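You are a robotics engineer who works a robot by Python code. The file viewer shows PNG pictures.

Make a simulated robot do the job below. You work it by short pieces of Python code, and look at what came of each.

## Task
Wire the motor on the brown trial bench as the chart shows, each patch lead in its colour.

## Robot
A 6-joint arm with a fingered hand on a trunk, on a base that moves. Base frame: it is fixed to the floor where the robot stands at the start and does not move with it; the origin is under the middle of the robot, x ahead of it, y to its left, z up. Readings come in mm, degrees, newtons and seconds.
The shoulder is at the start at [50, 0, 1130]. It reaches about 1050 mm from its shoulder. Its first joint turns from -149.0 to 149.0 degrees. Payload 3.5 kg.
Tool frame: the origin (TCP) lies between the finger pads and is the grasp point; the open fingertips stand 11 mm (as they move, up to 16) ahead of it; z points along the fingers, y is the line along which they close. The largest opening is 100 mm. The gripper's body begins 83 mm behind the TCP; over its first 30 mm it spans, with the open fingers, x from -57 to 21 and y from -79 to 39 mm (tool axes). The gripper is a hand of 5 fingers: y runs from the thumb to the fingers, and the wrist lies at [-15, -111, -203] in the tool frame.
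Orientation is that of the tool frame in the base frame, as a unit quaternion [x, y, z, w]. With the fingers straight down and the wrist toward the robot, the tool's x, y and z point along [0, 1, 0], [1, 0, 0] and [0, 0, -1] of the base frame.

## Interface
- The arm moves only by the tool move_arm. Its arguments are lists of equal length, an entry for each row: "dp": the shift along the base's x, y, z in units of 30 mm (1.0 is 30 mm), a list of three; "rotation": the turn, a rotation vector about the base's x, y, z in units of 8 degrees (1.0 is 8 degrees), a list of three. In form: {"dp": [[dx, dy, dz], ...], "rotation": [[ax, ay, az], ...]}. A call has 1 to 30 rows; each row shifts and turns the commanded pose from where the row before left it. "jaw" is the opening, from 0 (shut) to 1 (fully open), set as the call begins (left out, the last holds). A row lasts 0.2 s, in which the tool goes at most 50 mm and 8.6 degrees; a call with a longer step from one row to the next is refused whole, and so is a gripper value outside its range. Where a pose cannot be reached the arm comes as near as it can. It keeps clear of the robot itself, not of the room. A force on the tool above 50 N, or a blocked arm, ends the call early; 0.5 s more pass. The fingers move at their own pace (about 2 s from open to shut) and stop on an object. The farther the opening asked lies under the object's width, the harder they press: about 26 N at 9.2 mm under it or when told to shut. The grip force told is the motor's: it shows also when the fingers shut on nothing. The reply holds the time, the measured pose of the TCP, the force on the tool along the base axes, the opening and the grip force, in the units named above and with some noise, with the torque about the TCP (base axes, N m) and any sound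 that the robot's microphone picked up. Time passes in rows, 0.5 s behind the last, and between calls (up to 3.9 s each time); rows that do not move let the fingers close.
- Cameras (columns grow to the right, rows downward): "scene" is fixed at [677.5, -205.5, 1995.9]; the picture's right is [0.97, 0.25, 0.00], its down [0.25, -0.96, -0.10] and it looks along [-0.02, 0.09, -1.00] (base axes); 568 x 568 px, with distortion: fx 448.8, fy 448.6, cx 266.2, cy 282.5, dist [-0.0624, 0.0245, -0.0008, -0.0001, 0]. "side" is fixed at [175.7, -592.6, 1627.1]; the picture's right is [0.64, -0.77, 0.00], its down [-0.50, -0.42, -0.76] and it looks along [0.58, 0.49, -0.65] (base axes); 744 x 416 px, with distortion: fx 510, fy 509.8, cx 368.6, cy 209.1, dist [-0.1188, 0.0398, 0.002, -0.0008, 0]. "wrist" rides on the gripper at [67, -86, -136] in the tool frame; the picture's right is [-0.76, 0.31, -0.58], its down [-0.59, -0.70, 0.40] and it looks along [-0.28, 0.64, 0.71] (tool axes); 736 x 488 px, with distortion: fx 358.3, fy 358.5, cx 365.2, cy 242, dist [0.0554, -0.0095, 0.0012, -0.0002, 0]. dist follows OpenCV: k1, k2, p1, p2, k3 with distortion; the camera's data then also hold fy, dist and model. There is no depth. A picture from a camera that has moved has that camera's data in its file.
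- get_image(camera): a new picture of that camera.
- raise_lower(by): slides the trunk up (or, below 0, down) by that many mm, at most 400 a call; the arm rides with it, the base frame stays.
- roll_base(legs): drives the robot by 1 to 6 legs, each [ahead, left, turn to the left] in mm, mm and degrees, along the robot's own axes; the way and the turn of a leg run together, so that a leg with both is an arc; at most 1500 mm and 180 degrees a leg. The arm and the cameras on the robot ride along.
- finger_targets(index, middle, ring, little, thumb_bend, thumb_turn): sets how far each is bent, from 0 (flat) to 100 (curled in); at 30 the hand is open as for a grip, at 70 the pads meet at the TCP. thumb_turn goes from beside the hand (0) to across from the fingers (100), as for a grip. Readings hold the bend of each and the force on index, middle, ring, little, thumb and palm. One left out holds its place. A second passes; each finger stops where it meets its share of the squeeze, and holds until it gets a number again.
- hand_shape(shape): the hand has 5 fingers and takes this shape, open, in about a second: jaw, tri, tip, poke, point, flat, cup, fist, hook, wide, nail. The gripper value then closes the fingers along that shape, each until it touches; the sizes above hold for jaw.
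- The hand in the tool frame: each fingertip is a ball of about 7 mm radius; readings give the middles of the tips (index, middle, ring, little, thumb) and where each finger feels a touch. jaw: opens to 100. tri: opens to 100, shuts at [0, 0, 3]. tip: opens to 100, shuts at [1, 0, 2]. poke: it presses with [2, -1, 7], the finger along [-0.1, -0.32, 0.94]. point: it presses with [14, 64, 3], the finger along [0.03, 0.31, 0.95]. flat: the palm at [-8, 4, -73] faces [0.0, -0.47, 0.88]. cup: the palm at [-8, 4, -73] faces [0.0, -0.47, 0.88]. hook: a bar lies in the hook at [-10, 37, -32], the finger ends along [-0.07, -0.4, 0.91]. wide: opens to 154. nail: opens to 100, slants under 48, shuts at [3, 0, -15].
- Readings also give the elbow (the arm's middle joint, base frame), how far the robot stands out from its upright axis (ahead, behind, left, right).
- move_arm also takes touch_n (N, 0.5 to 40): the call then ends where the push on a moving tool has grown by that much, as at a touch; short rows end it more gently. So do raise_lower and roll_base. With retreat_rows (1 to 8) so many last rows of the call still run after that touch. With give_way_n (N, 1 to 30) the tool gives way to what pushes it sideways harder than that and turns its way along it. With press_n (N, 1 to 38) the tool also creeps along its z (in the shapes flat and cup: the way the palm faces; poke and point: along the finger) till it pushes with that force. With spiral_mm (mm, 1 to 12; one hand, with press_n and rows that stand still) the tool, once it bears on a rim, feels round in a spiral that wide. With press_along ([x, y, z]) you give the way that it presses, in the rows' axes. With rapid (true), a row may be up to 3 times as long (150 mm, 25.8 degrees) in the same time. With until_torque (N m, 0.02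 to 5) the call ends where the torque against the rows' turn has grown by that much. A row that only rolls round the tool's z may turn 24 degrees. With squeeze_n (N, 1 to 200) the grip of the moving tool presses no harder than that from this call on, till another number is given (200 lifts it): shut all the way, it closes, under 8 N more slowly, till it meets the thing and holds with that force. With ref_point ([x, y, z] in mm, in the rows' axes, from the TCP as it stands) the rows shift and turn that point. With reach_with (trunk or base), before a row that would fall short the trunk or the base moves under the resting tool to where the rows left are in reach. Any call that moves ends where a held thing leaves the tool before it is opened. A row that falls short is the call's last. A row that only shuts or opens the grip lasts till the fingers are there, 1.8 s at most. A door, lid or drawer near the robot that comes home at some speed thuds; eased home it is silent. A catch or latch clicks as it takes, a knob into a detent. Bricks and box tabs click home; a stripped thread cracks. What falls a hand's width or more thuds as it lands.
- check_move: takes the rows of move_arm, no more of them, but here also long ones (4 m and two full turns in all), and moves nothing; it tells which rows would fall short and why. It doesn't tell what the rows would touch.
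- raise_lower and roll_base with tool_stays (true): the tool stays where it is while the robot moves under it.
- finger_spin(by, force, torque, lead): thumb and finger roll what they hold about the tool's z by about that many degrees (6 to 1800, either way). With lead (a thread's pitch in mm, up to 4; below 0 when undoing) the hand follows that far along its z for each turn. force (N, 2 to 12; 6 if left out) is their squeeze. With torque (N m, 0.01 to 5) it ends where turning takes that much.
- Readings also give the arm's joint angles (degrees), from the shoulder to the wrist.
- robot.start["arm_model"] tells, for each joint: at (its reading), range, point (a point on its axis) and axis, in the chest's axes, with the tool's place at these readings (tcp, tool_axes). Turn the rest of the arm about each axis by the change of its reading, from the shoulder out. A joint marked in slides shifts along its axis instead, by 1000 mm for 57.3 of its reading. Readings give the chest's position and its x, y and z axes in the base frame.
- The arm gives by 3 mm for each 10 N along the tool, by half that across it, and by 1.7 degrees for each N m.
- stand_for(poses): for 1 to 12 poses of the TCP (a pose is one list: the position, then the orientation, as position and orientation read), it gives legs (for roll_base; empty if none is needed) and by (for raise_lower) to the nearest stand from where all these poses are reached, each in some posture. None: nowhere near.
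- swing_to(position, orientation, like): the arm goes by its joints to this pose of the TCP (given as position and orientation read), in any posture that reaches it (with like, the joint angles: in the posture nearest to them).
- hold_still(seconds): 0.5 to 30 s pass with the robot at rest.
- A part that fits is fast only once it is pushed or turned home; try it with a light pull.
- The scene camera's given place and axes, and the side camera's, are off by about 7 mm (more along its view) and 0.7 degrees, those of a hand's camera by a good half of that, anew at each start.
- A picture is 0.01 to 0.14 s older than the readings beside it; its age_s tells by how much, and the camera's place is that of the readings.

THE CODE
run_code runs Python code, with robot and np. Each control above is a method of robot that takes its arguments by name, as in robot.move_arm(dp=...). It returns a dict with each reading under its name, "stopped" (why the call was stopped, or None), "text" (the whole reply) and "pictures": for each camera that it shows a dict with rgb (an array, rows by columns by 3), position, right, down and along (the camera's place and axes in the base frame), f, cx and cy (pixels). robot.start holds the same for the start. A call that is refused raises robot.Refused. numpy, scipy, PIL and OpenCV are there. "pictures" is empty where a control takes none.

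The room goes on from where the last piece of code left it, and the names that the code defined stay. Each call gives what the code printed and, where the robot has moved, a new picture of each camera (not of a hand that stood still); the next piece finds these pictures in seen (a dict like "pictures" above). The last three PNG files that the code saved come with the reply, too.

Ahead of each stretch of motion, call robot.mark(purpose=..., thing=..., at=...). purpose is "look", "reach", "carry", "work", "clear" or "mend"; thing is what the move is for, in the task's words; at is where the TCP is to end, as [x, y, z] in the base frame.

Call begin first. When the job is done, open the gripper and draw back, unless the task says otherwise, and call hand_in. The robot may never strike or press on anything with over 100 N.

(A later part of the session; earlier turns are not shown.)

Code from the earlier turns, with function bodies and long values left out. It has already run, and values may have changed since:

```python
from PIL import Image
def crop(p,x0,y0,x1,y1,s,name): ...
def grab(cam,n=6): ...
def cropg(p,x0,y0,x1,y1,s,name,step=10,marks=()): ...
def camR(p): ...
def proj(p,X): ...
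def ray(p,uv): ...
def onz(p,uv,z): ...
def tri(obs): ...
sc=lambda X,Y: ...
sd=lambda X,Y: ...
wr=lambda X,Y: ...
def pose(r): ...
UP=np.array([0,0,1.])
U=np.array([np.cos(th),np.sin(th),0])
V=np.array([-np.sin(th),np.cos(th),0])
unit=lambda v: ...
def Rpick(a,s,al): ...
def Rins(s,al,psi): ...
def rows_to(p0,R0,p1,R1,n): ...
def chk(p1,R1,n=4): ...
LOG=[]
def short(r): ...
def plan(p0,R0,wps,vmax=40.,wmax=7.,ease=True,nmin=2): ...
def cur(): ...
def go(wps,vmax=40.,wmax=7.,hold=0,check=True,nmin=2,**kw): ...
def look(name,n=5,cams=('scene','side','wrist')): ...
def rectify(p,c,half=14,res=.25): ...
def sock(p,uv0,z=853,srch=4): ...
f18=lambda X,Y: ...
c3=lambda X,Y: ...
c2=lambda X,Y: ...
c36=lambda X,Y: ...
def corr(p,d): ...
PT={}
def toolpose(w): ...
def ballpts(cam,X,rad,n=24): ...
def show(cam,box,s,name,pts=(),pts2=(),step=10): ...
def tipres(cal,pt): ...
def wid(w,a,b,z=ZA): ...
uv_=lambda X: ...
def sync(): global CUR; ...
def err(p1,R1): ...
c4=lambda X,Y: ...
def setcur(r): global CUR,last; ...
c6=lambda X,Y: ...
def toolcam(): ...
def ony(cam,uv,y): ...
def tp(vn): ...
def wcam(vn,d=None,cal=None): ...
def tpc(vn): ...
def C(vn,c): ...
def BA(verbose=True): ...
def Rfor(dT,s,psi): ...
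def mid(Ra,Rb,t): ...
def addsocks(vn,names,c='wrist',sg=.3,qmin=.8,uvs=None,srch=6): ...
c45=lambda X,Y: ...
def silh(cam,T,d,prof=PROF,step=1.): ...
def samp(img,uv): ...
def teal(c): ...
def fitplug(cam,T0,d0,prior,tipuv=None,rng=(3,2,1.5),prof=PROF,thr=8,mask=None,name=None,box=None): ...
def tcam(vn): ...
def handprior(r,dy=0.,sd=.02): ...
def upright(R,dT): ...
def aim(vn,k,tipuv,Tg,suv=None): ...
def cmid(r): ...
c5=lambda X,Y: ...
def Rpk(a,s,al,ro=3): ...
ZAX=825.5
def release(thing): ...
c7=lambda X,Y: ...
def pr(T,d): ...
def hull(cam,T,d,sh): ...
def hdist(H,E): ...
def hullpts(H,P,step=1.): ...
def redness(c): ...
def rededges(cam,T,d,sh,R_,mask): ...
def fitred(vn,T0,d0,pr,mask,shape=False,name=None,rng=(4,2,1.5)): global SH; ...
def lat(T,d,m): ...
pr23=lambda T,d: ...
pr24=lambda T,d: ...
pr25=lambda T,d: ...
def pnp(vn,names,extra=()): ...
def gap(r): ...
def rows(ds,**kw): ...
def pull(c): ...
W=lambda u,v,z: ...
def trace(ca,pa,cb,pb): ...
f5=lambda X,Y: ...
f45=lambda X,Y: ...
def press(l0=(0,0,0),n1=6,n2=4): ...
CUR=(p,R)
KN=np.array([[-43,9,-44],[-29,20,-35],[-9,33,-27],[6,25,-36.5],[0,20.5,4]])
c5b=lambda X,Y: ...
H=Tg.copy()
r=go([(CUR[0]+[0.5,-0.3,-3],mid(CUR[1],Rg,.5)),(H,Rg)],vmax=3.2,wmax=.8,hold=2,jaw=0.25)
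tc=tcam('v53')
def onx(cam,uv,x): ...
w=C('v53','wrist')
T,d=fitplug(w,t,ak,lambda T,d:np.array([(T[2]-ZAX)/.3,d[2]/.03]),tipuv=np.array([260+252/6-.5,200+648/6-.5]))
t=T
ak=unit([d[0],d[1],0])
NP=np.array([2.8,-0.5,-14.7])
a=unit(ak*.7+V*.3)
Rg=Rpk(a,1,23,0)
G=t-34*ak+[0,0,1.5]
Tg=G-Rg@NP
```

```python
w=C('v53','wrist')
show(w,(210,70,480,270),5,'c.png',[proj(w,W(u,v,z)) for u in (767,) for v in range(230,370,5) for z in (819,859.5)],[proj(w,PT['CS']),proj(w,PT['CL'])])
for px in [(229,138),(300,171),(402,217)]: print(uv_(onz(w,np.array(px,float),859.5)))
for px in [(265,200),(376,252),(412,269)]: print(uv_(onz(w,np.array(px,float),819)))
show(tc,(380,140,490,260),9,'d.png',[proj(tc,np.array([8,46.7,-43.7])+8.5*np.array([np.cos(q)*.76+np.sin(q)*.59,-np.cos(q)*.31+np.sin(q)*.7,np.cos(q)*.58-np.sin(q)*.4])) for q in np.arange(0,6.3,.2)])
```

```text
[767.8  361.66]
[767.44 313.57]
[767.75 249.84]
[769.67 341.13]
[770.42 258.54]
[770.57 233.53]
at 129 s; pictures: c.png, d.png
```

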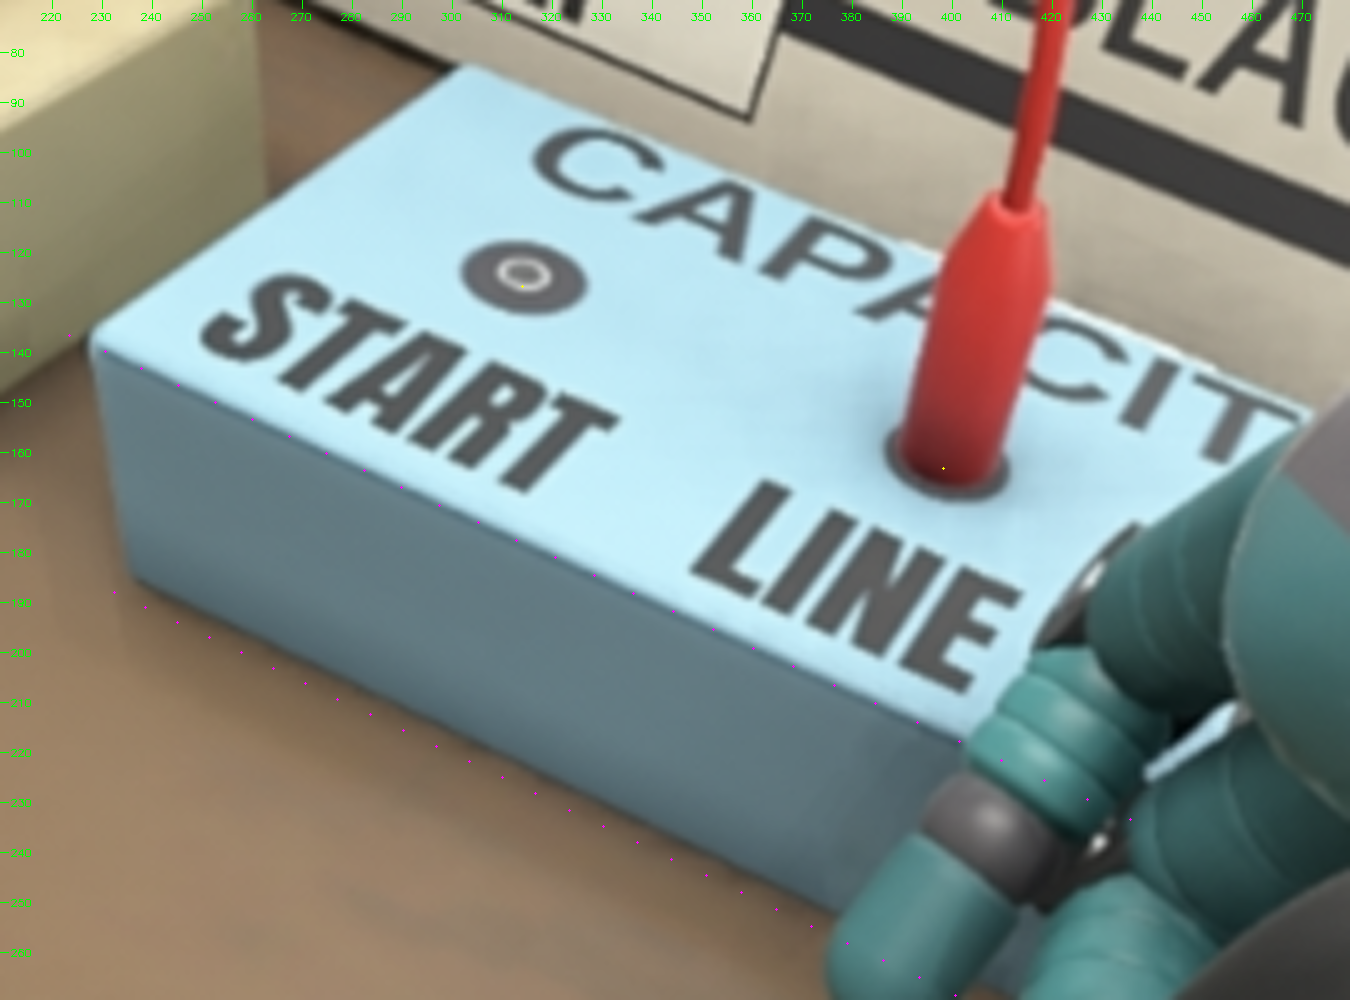

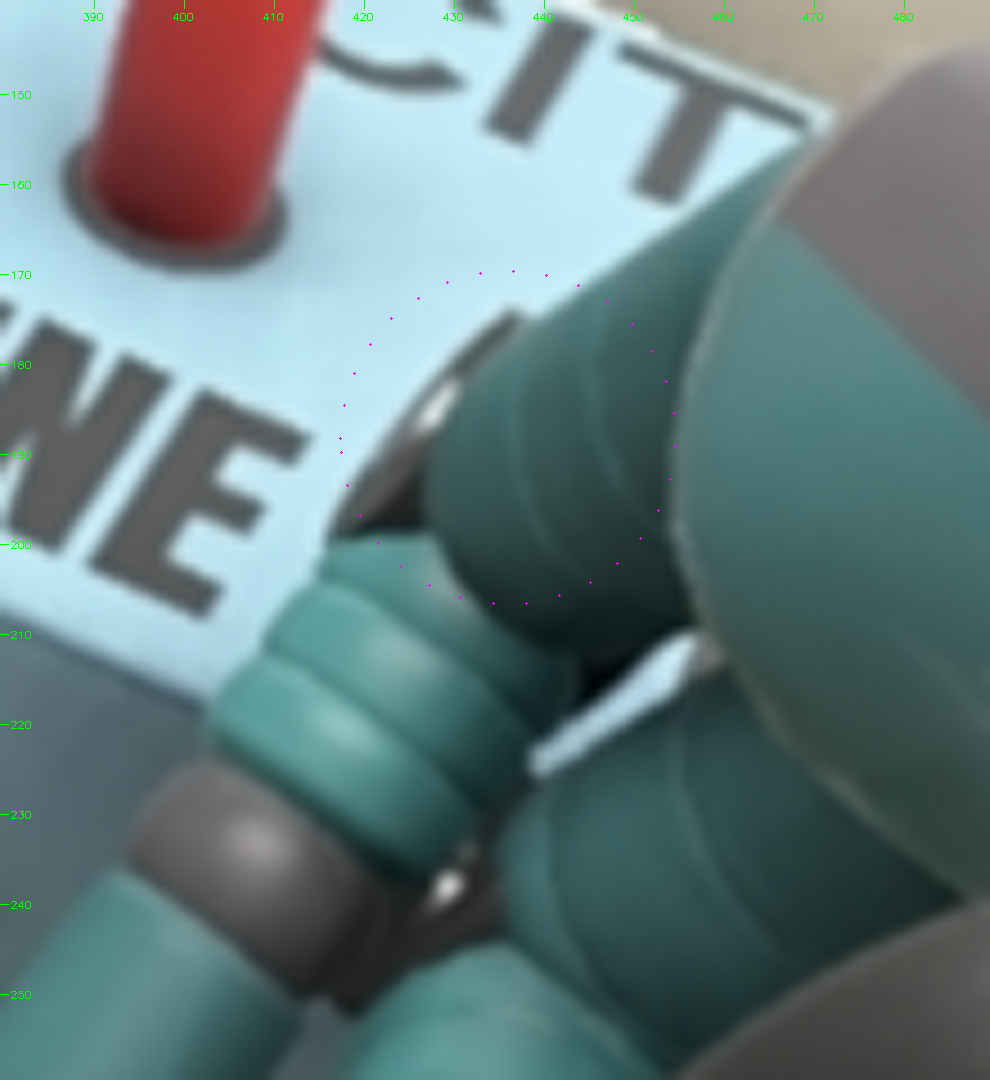

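```python
print(onx(tc,(438,197),6.5))
a=unit(ak*.5+V*.5)
Rg=Rpk(a,1,23,0); G=t-34*ak+[0,0,1.5]-3.7*U; Tg=G-Rg@NP
r=go([(Tg+[0,0,18],Rg),(Tg+[0,0,-3],Rg)],vmax=4,wmax=1.5,touch_n=2.5)
p,R=CUR; print((p+np.array(r['fingertips'])@R.T)[:,2]-819,r.get('touch'))
look('v54')
w=C('v54','wrist'); print('tip in tool',R.T@(t-p))
show(w,(280,170,480,400),5,'c.png',[proj(w,t)])
```

```text
[  6.5   40.59 -45.06]
t 130.9 pos [752.8, 48.1, 826.4] F [-0.1, 0.7, 0.3] M [-0.06, -0.06, -0.03] w 25.3 grip 0.2 ff [0.7, 0.0, 0.0, 0.0, 0.0, 0.0] stop stopped in row 8: the force on the tool changed by as much as was asked; the commanded pose now lies on the row's line, as far along as the tool got
  tips [3.1, 19.0, -13.3] [2.4, -20.5, -16.1] J [2.6, 78.0, 0.0, 6.3, 22.3, -39.0, 2.3] trunk [-625.0, 85.0]
   ['touch: [[-0.4, 53.7, -35.0], -, -, -, -]', "joints allow a turn about the tool's z of: [160.0, -160.0]", "stopped in row 8: the force on the tool changed by as much as was asked; the commanded pose now lies on the row's line, as far along as the tool got"]
[21.47 34.02 36.05 39.95 23.59] [[-0.4, 53.7, -35.0], None, None, None, None]
tip in tool [27.51  0.47 13.3 ]
at 131 s; pictures: scene, wrist, side, c.png
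```

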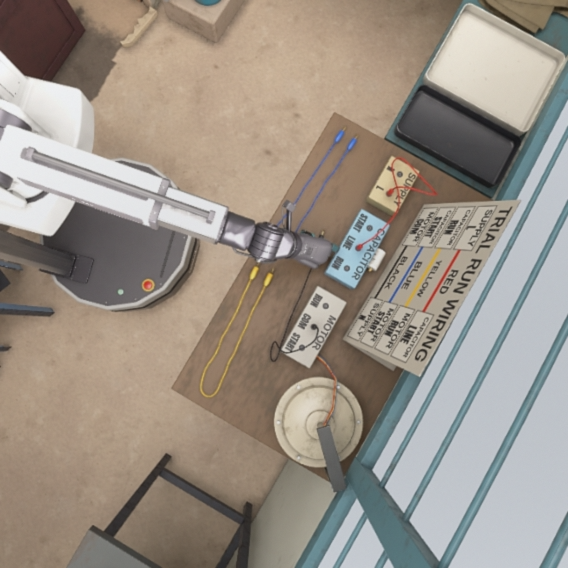

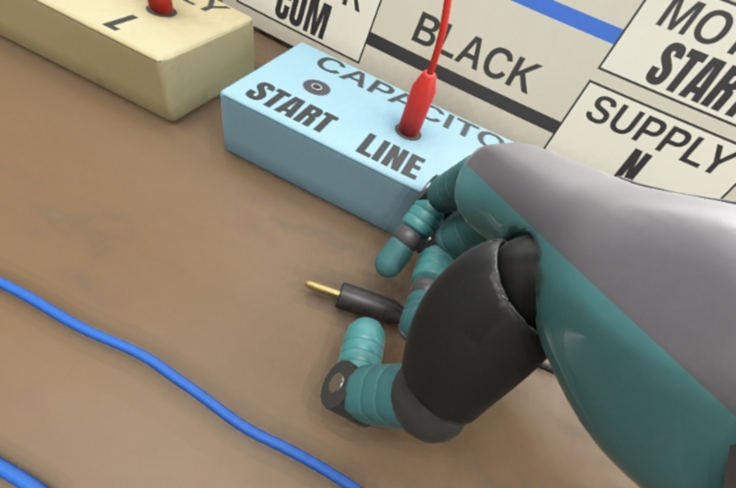

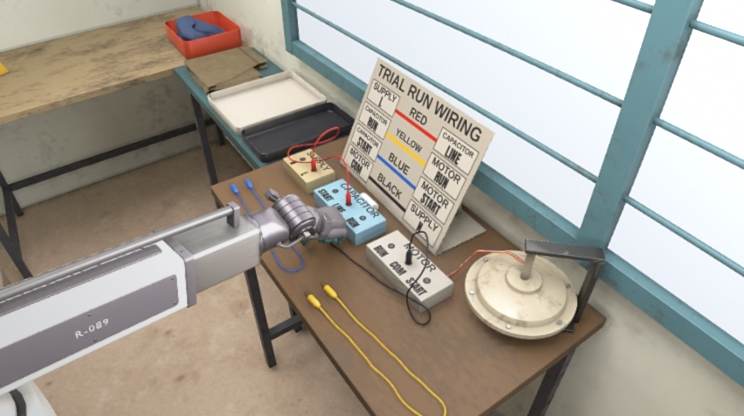

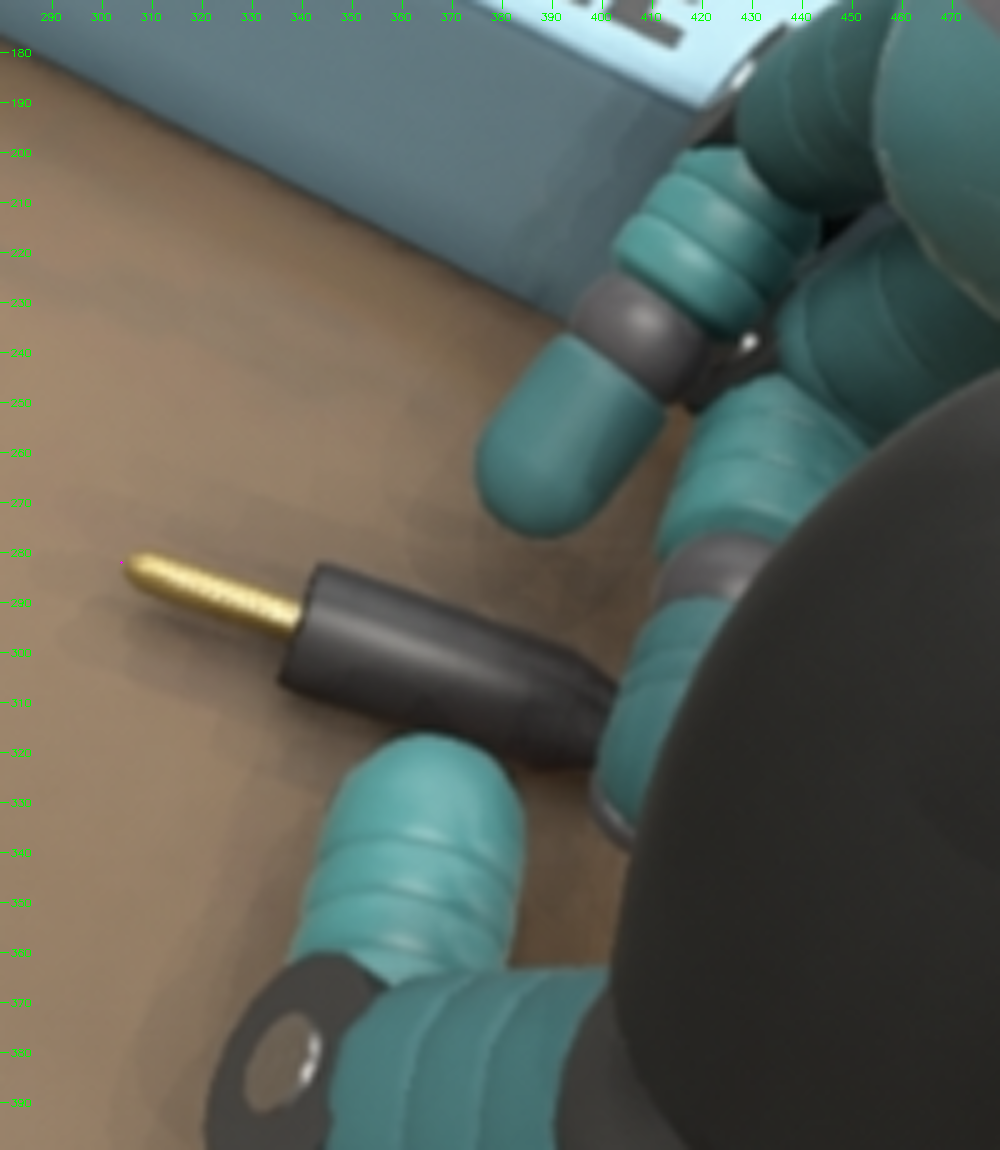

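```python
p,R=CUR
print('edge contact',uv_(p+R@np.array([-0.4,53.7,-35])),(p+R@np.array([-0.4,53.7,-35]))[2])
for px in [(200,392),(250,430),(330,465)]: print('blue',uv_(onz(w,np.array(px,float),821)))
T,d=fitplug(w,t,ak,lambda T,d:np.array([(T[2]-ZAX)/.3,d[2]/.03]),tipuv=np.array([280+123/5-.5,170+566/5-.5]))
t=T; ak=unit([d[0],d[1],0])
Rg=Rpk(V,1,23,-2); G=t-34*ak+[0,0,1.5]-7.2*U; Tg=G-Rg@NP
print('plug in tool at target',Rg.T@(t-34*ak-Tg), uv_(Tg), uv_(Tg+Rg@np.array([-0.4,53.7+2.4,-35])))
r=go([(Tg+[0,0,13],Rg)],vmax=1.2,wmax=1.5,hold=2,jaw=0.33,nmin=3)
p,R=CUR; print((p+np.array(r['fingertips'])@R.T)[:,2]-819,r.get('touch'))
look('v55')
w=C('v55','wrist'); print('plug in tool',R.T@(t-34*ak-p))
show(w,(280,160,480,420),4,'c.png',[proj(w,t)])
```

```text
edge contact [767.65 237.19] 859.226777416639
blue [651.3  285.77]
blue [648.66 262.14]
blue [651.72 230.4 ]
fit tip [757.9   77.4  825.49] dir [0.08 1.   0.01] n 52 dr [-0.27 -0.14]
plug in tool at target [  2.12   6.64 -13.09] [710.41 245.67] [765.36 231.63]
t 132.6 pos [750.0, 47.9, 825.9] F [-0.5, 0.0, -0.1] M [-0.02, -0.01, 0.04] w 32.5 grip 0.1 ff [0.1, 0.0, 0.0, 0.0, 0.1, 0.0] stop None
  tips [2.0, 23.7, -13.8] [2.0, -24.0, -15.9] J [1.0, 77.4, 0.0, 5.6, 14.6, -34.8, 13.4] trunk [-625.0, 85.0]
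   ['mean force: [-0.01, -0.25, -0.17]', "joints allow a turn about the tool's z of: [160.0, -180.0]"]
[21.66 33.39 35.33 39.3  22.29] None
plug in tool [-3.51  6.05 -0.17]
at 133 s; pictures: scene, wrist, side, c.png
```

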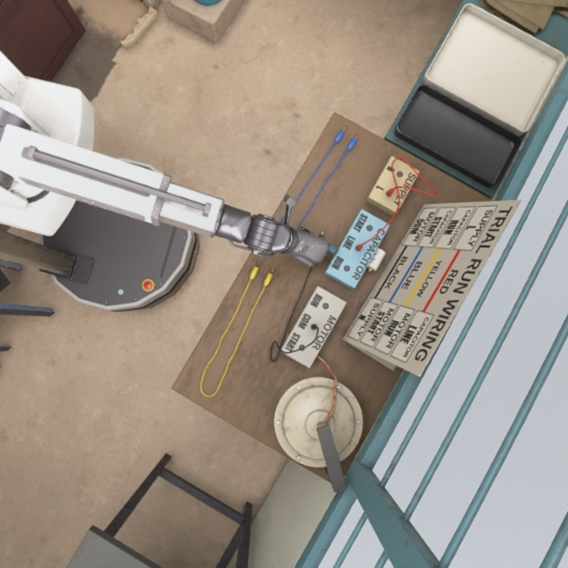

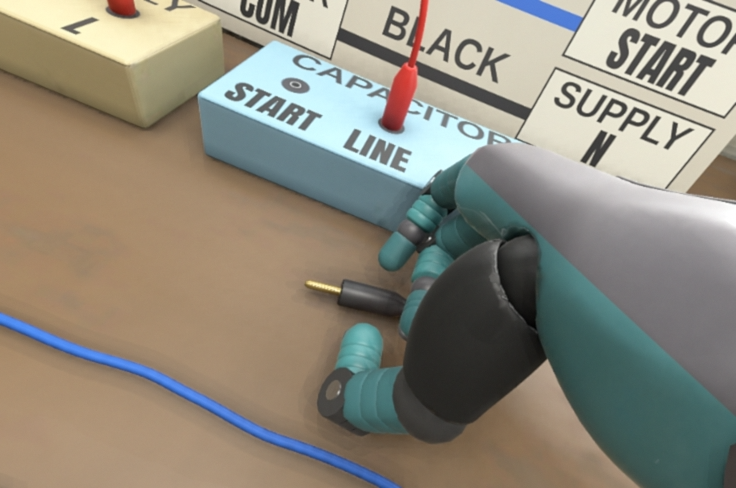

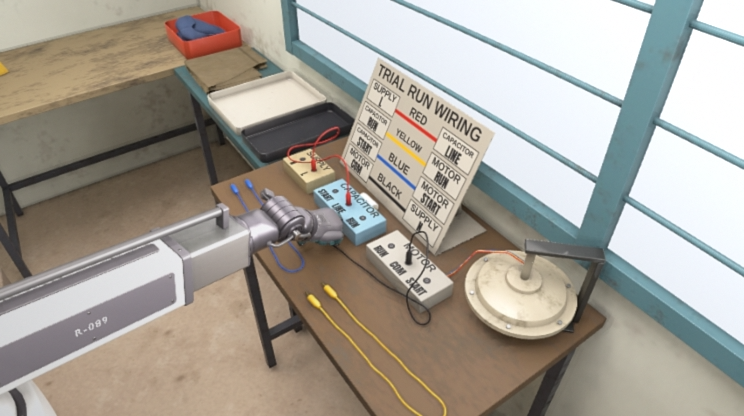

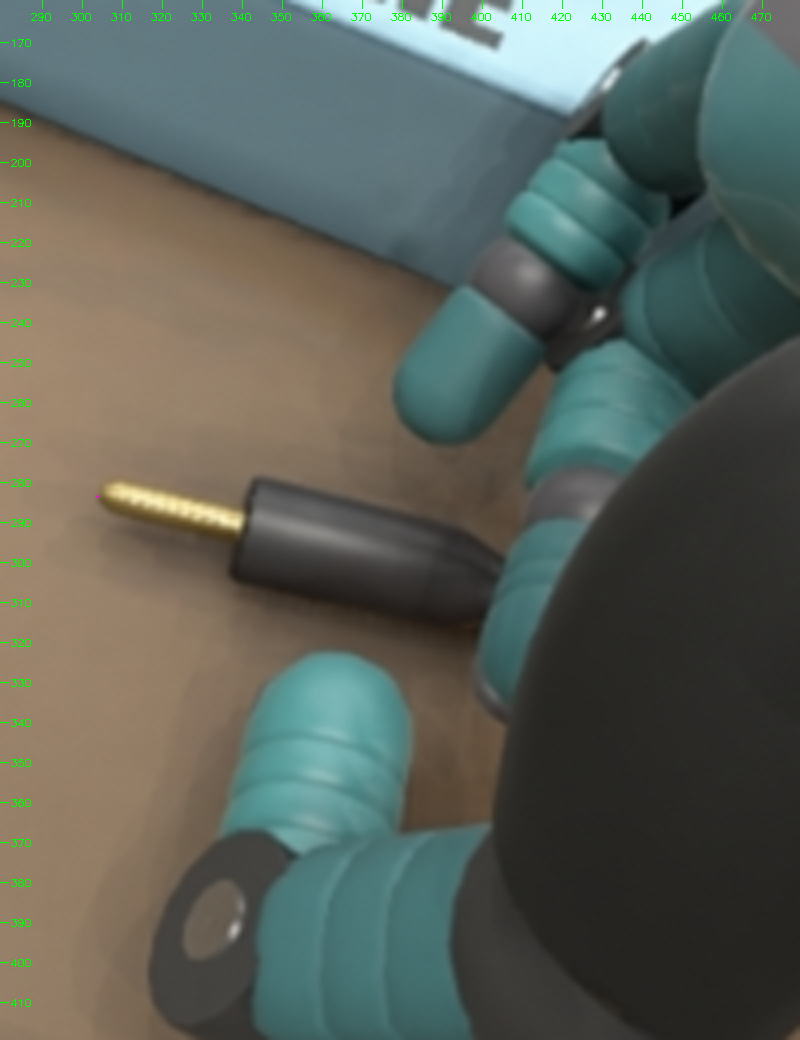

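```python
p,R=CUR
r=go([(p-2.3*U+[0,0,-2],Rg),(p-2.5*U+[0,0,-17],Rg)],vmax=3,touch_n=2.5)
p,R=CUR; print((p+np.array(r['fingertips'])@R.T)[:,2]-819,r.get('touch'))
look('v56')
w=C('v56','wrist'); print('plug in tool',R.T@(t-34*ak-p))
show(w,(280,160,480,420),4,'c.png',[proj(w,t)])
```

```text
t 134.6 pos [748.8, 48.3, 814.6] F [-0.2, 0.9, 1.5] M [0.03, 0.09, -0.01] w 32.7 grip 0.0 ff [0.1, 0.0, 0.1, 0.0, 1.6, 0.0] stop stopped in row 7: the force on the tool changed by as much as was asked; the commanded pose now lies on the row's line, as far along as the tool got
  tips [2.0, 23.7, -13.8] [2.3, -24.0, -15.0] J [1.1, 76.1, 0.0, 5.6, 16.1, -33.3, 11.6] trunk [-625.0, 85.0]
   ['touch: [-, -, -, -, [-0.9, -25.8, -6.9]]', "joints allow a turn about the tool's z of: [160.0, -180.0]", "stopped in row 7: the force on the tool changed by as much as was asked; the commanded pose now lies on the row's line, as far along as the tool got"]
[10.93 22.26 24.08 27.99 10.43] [None, None, None, None, [-0.9, -25.8, -6.9]]
plug in tool [  0.9    7.85 -10.06]
at 135 s; pictures: scene, wrist, side, c.png
```

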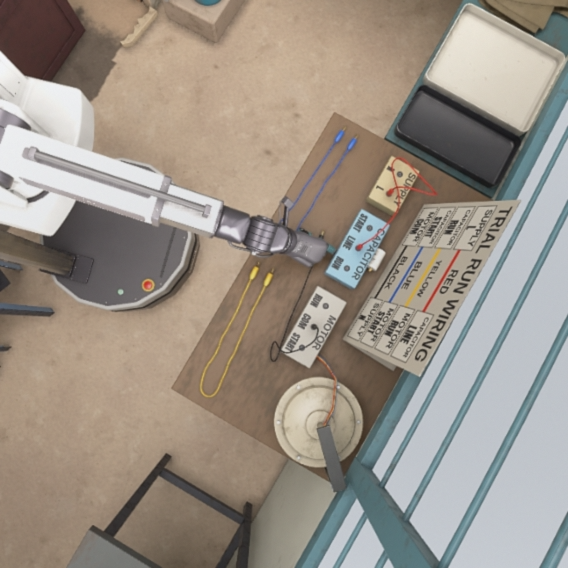

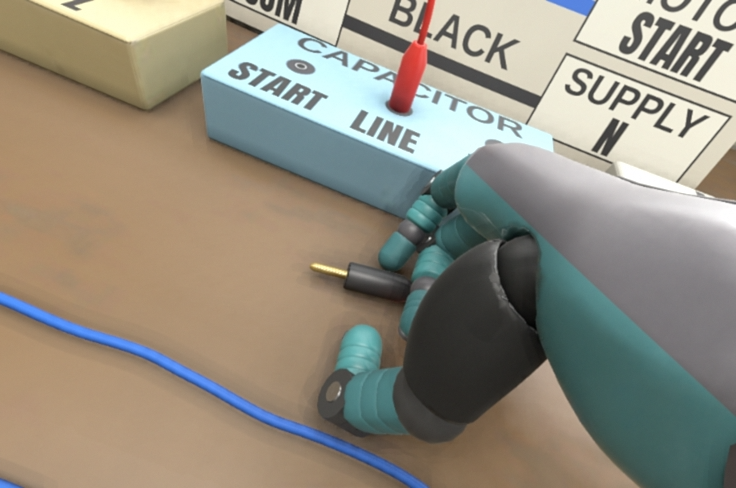

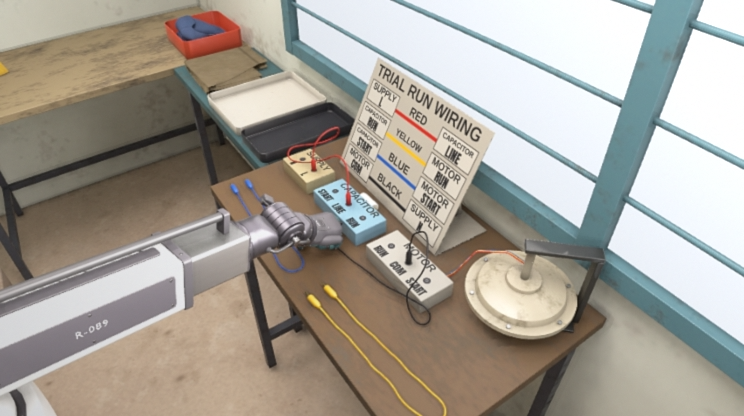

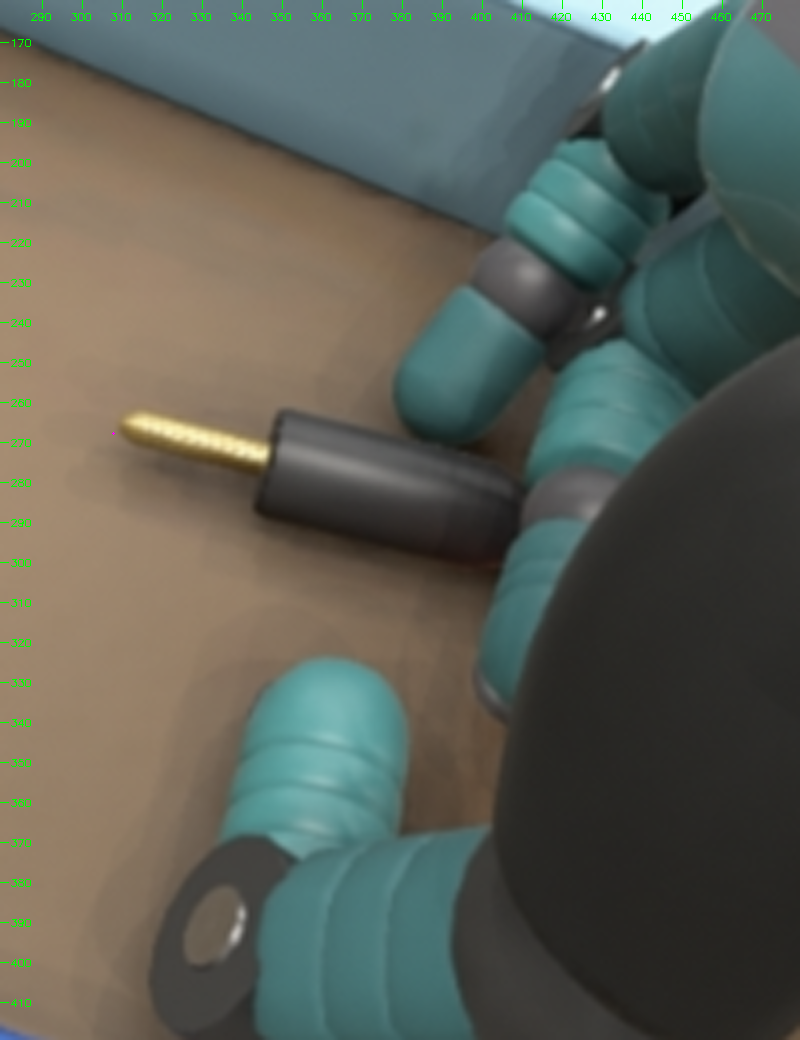

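```python
ax=unit(np.cross(UP,R[:,1]))
n=12
rot=[[0,0,0]]*3+[list(ax*0.5/8)]*4+[[0,0,0]]*(n-7)
r=robot.move_arm(dp=[[0,0,0]]*n,rotation=rot,jaw=0.,squeeze_n=5,press_n=3,press_along=[0,0,-1]); setcur(r); short(r)
p,R=CUR; print(gap(r),(p+np.array(r['fingertips'])@R.T)[:,2]-819,r.get('touch'))
look('v57')
w=C('v57','wrist')
show(w,(280,200,460,380),6,'c.png',[proj(w,t)])
```

```text
t 138.9 pos [749.5, 48.1, 813.8] F [-1.4, 0.8, 3.0] M [-0.01, 0.0, -0.03] w 6.2 grip 4.9 ff [6.3, 0.1, 0.0, 0.0, 7.3, 0.0] stop None
  tips [4.0, 9.3, -15.9] [4.4, -12.0, -14.6] J [1.3, 76.6, 0.0, 5.9, 15.7, -35.8, 12.4] trunk [-625.0, 85.0]
   ['mean force: [-0.8, 0.48, 2.64]', 'touch: [[4.1, 5.1, -13.7], -, -, -, [5.1, -7.8, -12.3]]', "joints allow a turn about the tool's z of: [160.0, -180.0]"]
21.3 [11.43 34.45 34.8  38.72 10.38] [[4.1, 5.1, -13.7], None, None, None, [5.1, -7.8, -12.3]]
at 139 s; pictures: scene, wrist, side, c.png
```

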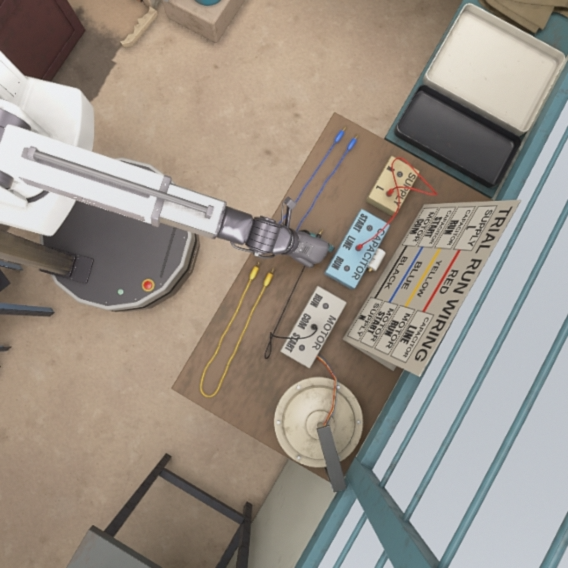

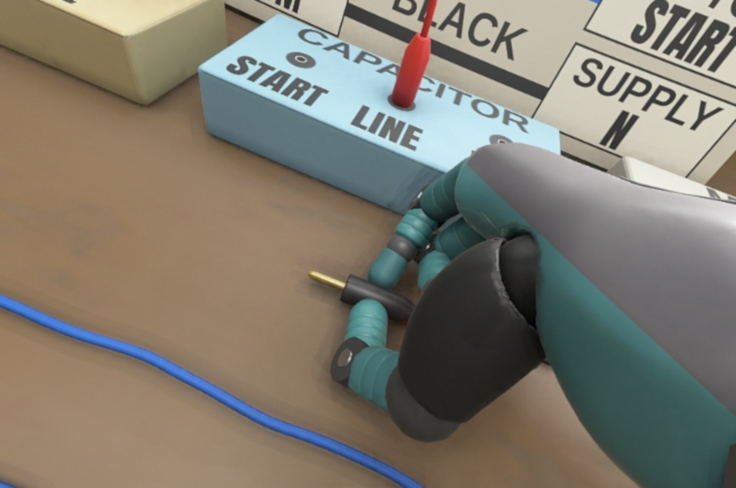

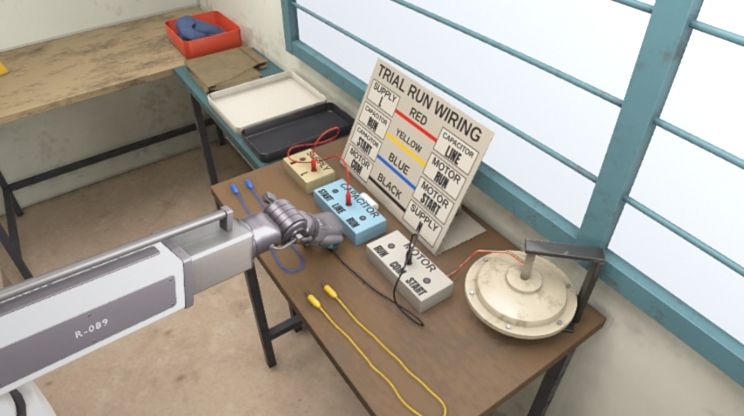

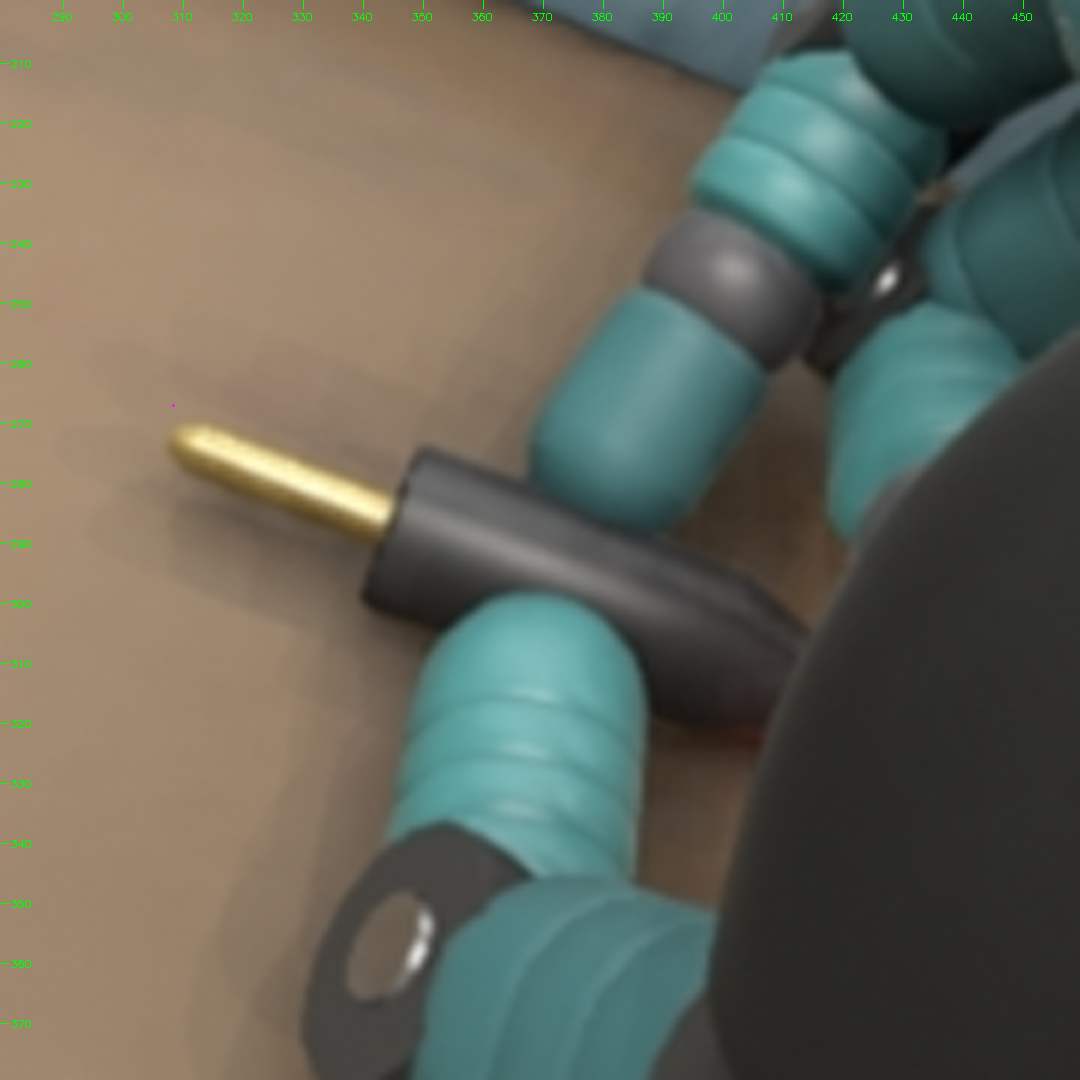

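```python
tc=tcam('v57'); m=cmid(r)
px=np.array([280+168/6-.5,200+437/6-.5])
T1,d1=fitplug(tc,ony(tc,px,m[1]),R.T@ak,lambda T,d:np.array([(lat(T,d,m)[1])/.4,(d@R.T@UP)/.05]),tipuv=px)
print(lat(T1,d1,m),(T1-m)@d1,'world z of tip',(p+R@T1)[2],R@d1)
robot.mark(purpose='carry',thing='black lead, second plug to SUPPLY N',at=[905,258,916])
r=rows([[0,0,3],UP*5-U*1,UP*6-U*2+V*2,UP*5-U*2+V*5]+[[0,0,0]]*3)
print(gap(r))
look('v58')
tc=tcam('v58'); show(tc,(280,200,460,380),6,'c.png',[proj(tc,T1)])
s=C('v58','scene'); d=C('v58','side')
a_=cropg(s,220,250,380,400,5,None,20); b_=cropg(d,330,200,490,350,5,None,20)
Image.fromarray(np.hstack([a_,b_])).save('s.png')
```

```text
fit tip [31.39 -2.55  0.39] dir [ 0.92 -0.04  0.4 ] n 33 dr [-0.1  -0.14]
[-0.63  0.07  1.46] 29.93080519936983 world z of tip 826.1716580994766 [ 0.22  0.98 -0.01]
t 140.4 pos [743.8, 57.6, 832.6] F [0.3, 0.4, -0.6] M [0.01, 0.0, -0.01] w 6.3 grip 4.9 ff [5.0, 0.1, 0.0, 0.1, 5.0, 0.0] stop None
  tips [3.4, 10.3, -15.4] [3.5, -12.5, -14.1] J [0.5, 78.3, 0.0, 5.5, 14.2, -37.2, 14.4] trunk [-625.0, 85.0]
   ['mean force: [0.34, 0.04, -0.27]', 'touch: [[3.7, 4.7, -13.9], -, -, -, [3.6, -7.5, -12.5]]', "joints allow a turn about the tool's z of: [160.0, -180.0]"]
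22.8
at 140 s; pictures: scene, wrist, side, c.png, s.png
```

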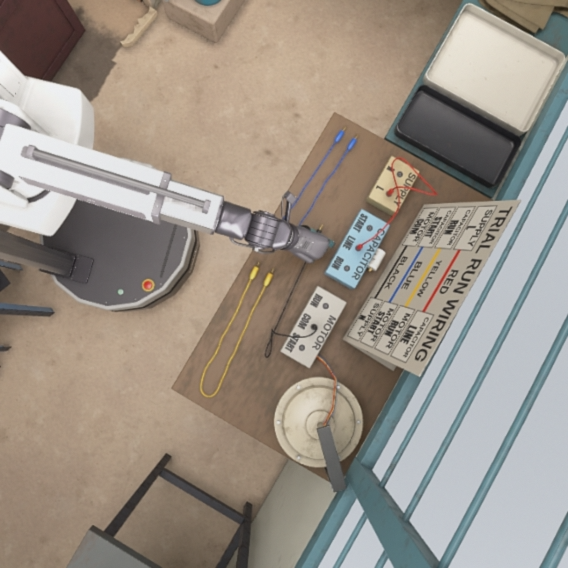

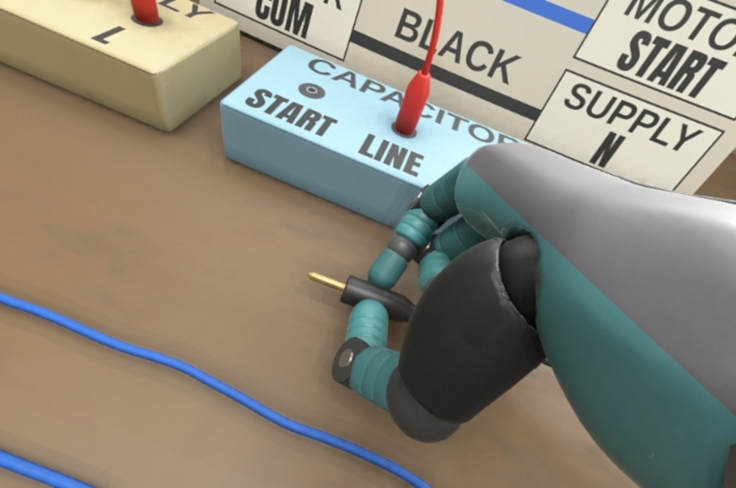

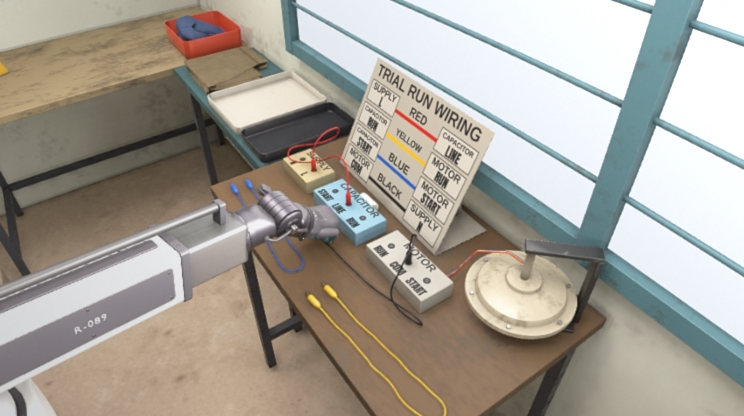

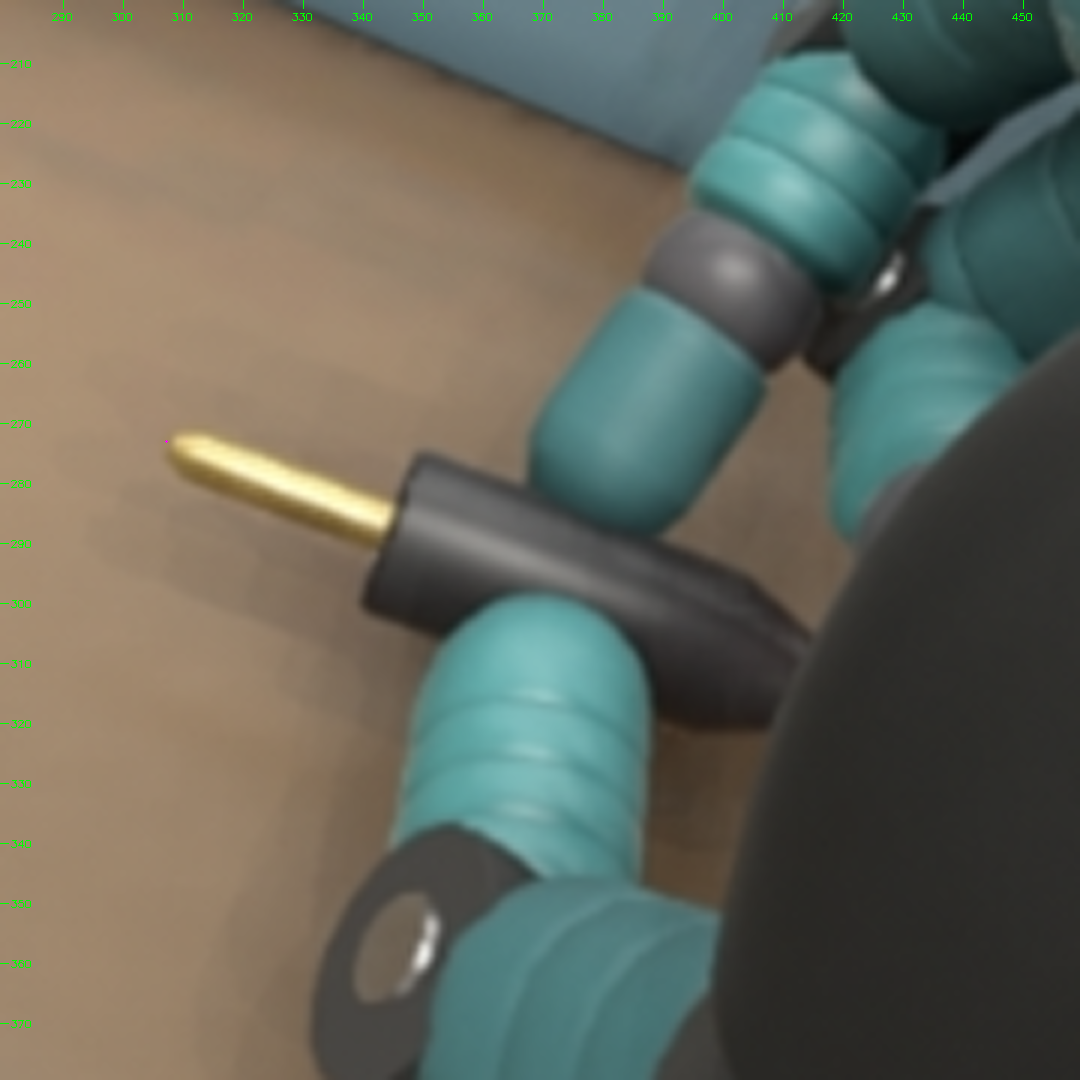

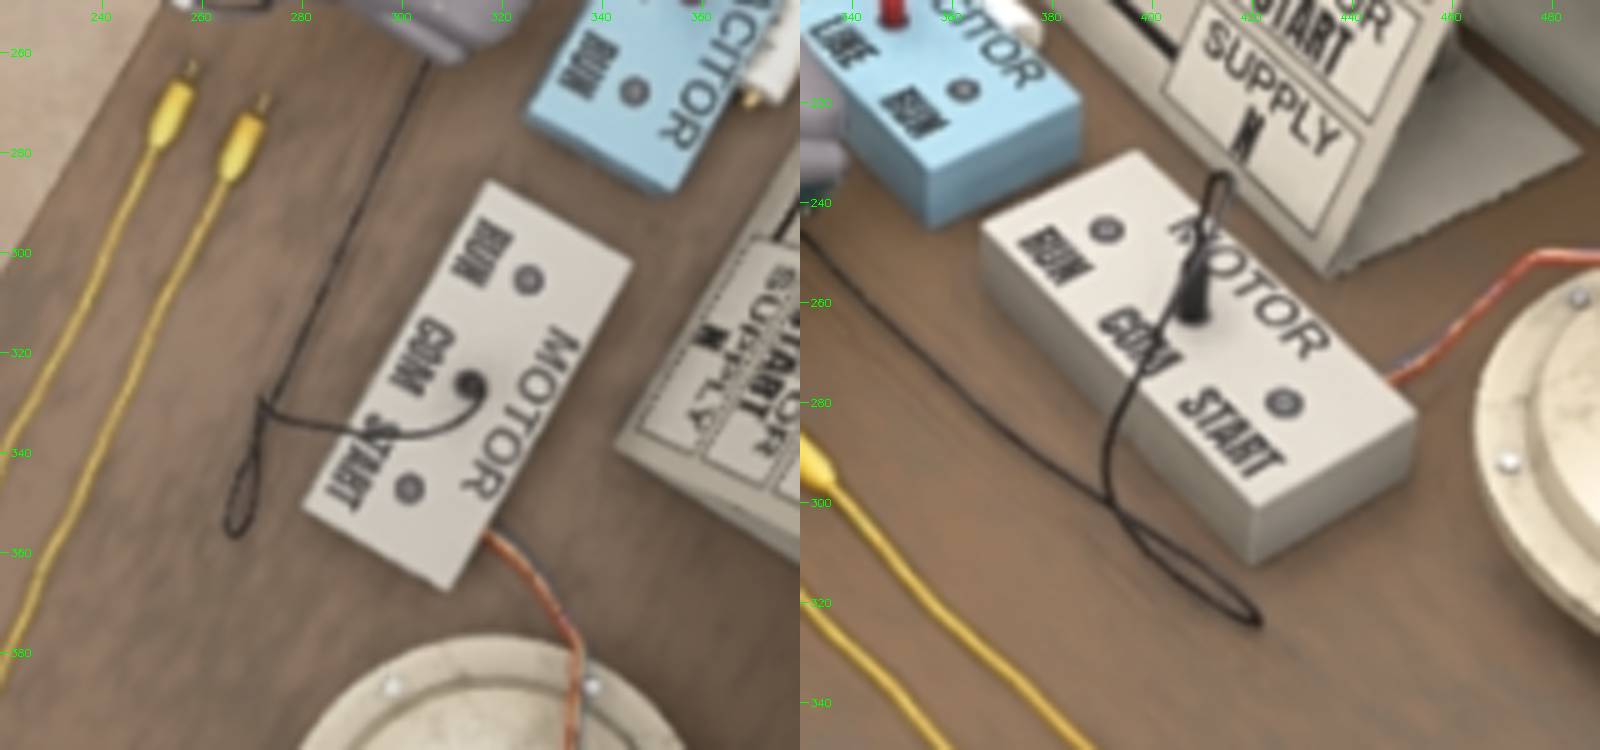

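```python
look('v58',14)
s=C('v58','scene'); d=C('v58','side')
cropg(s,245,290,335,370,13,'s.png',10)
cropg(d,355,225,445,335,11,'d.png',10)
```

```text
at 140 s; pictures: s.png, d.png
```

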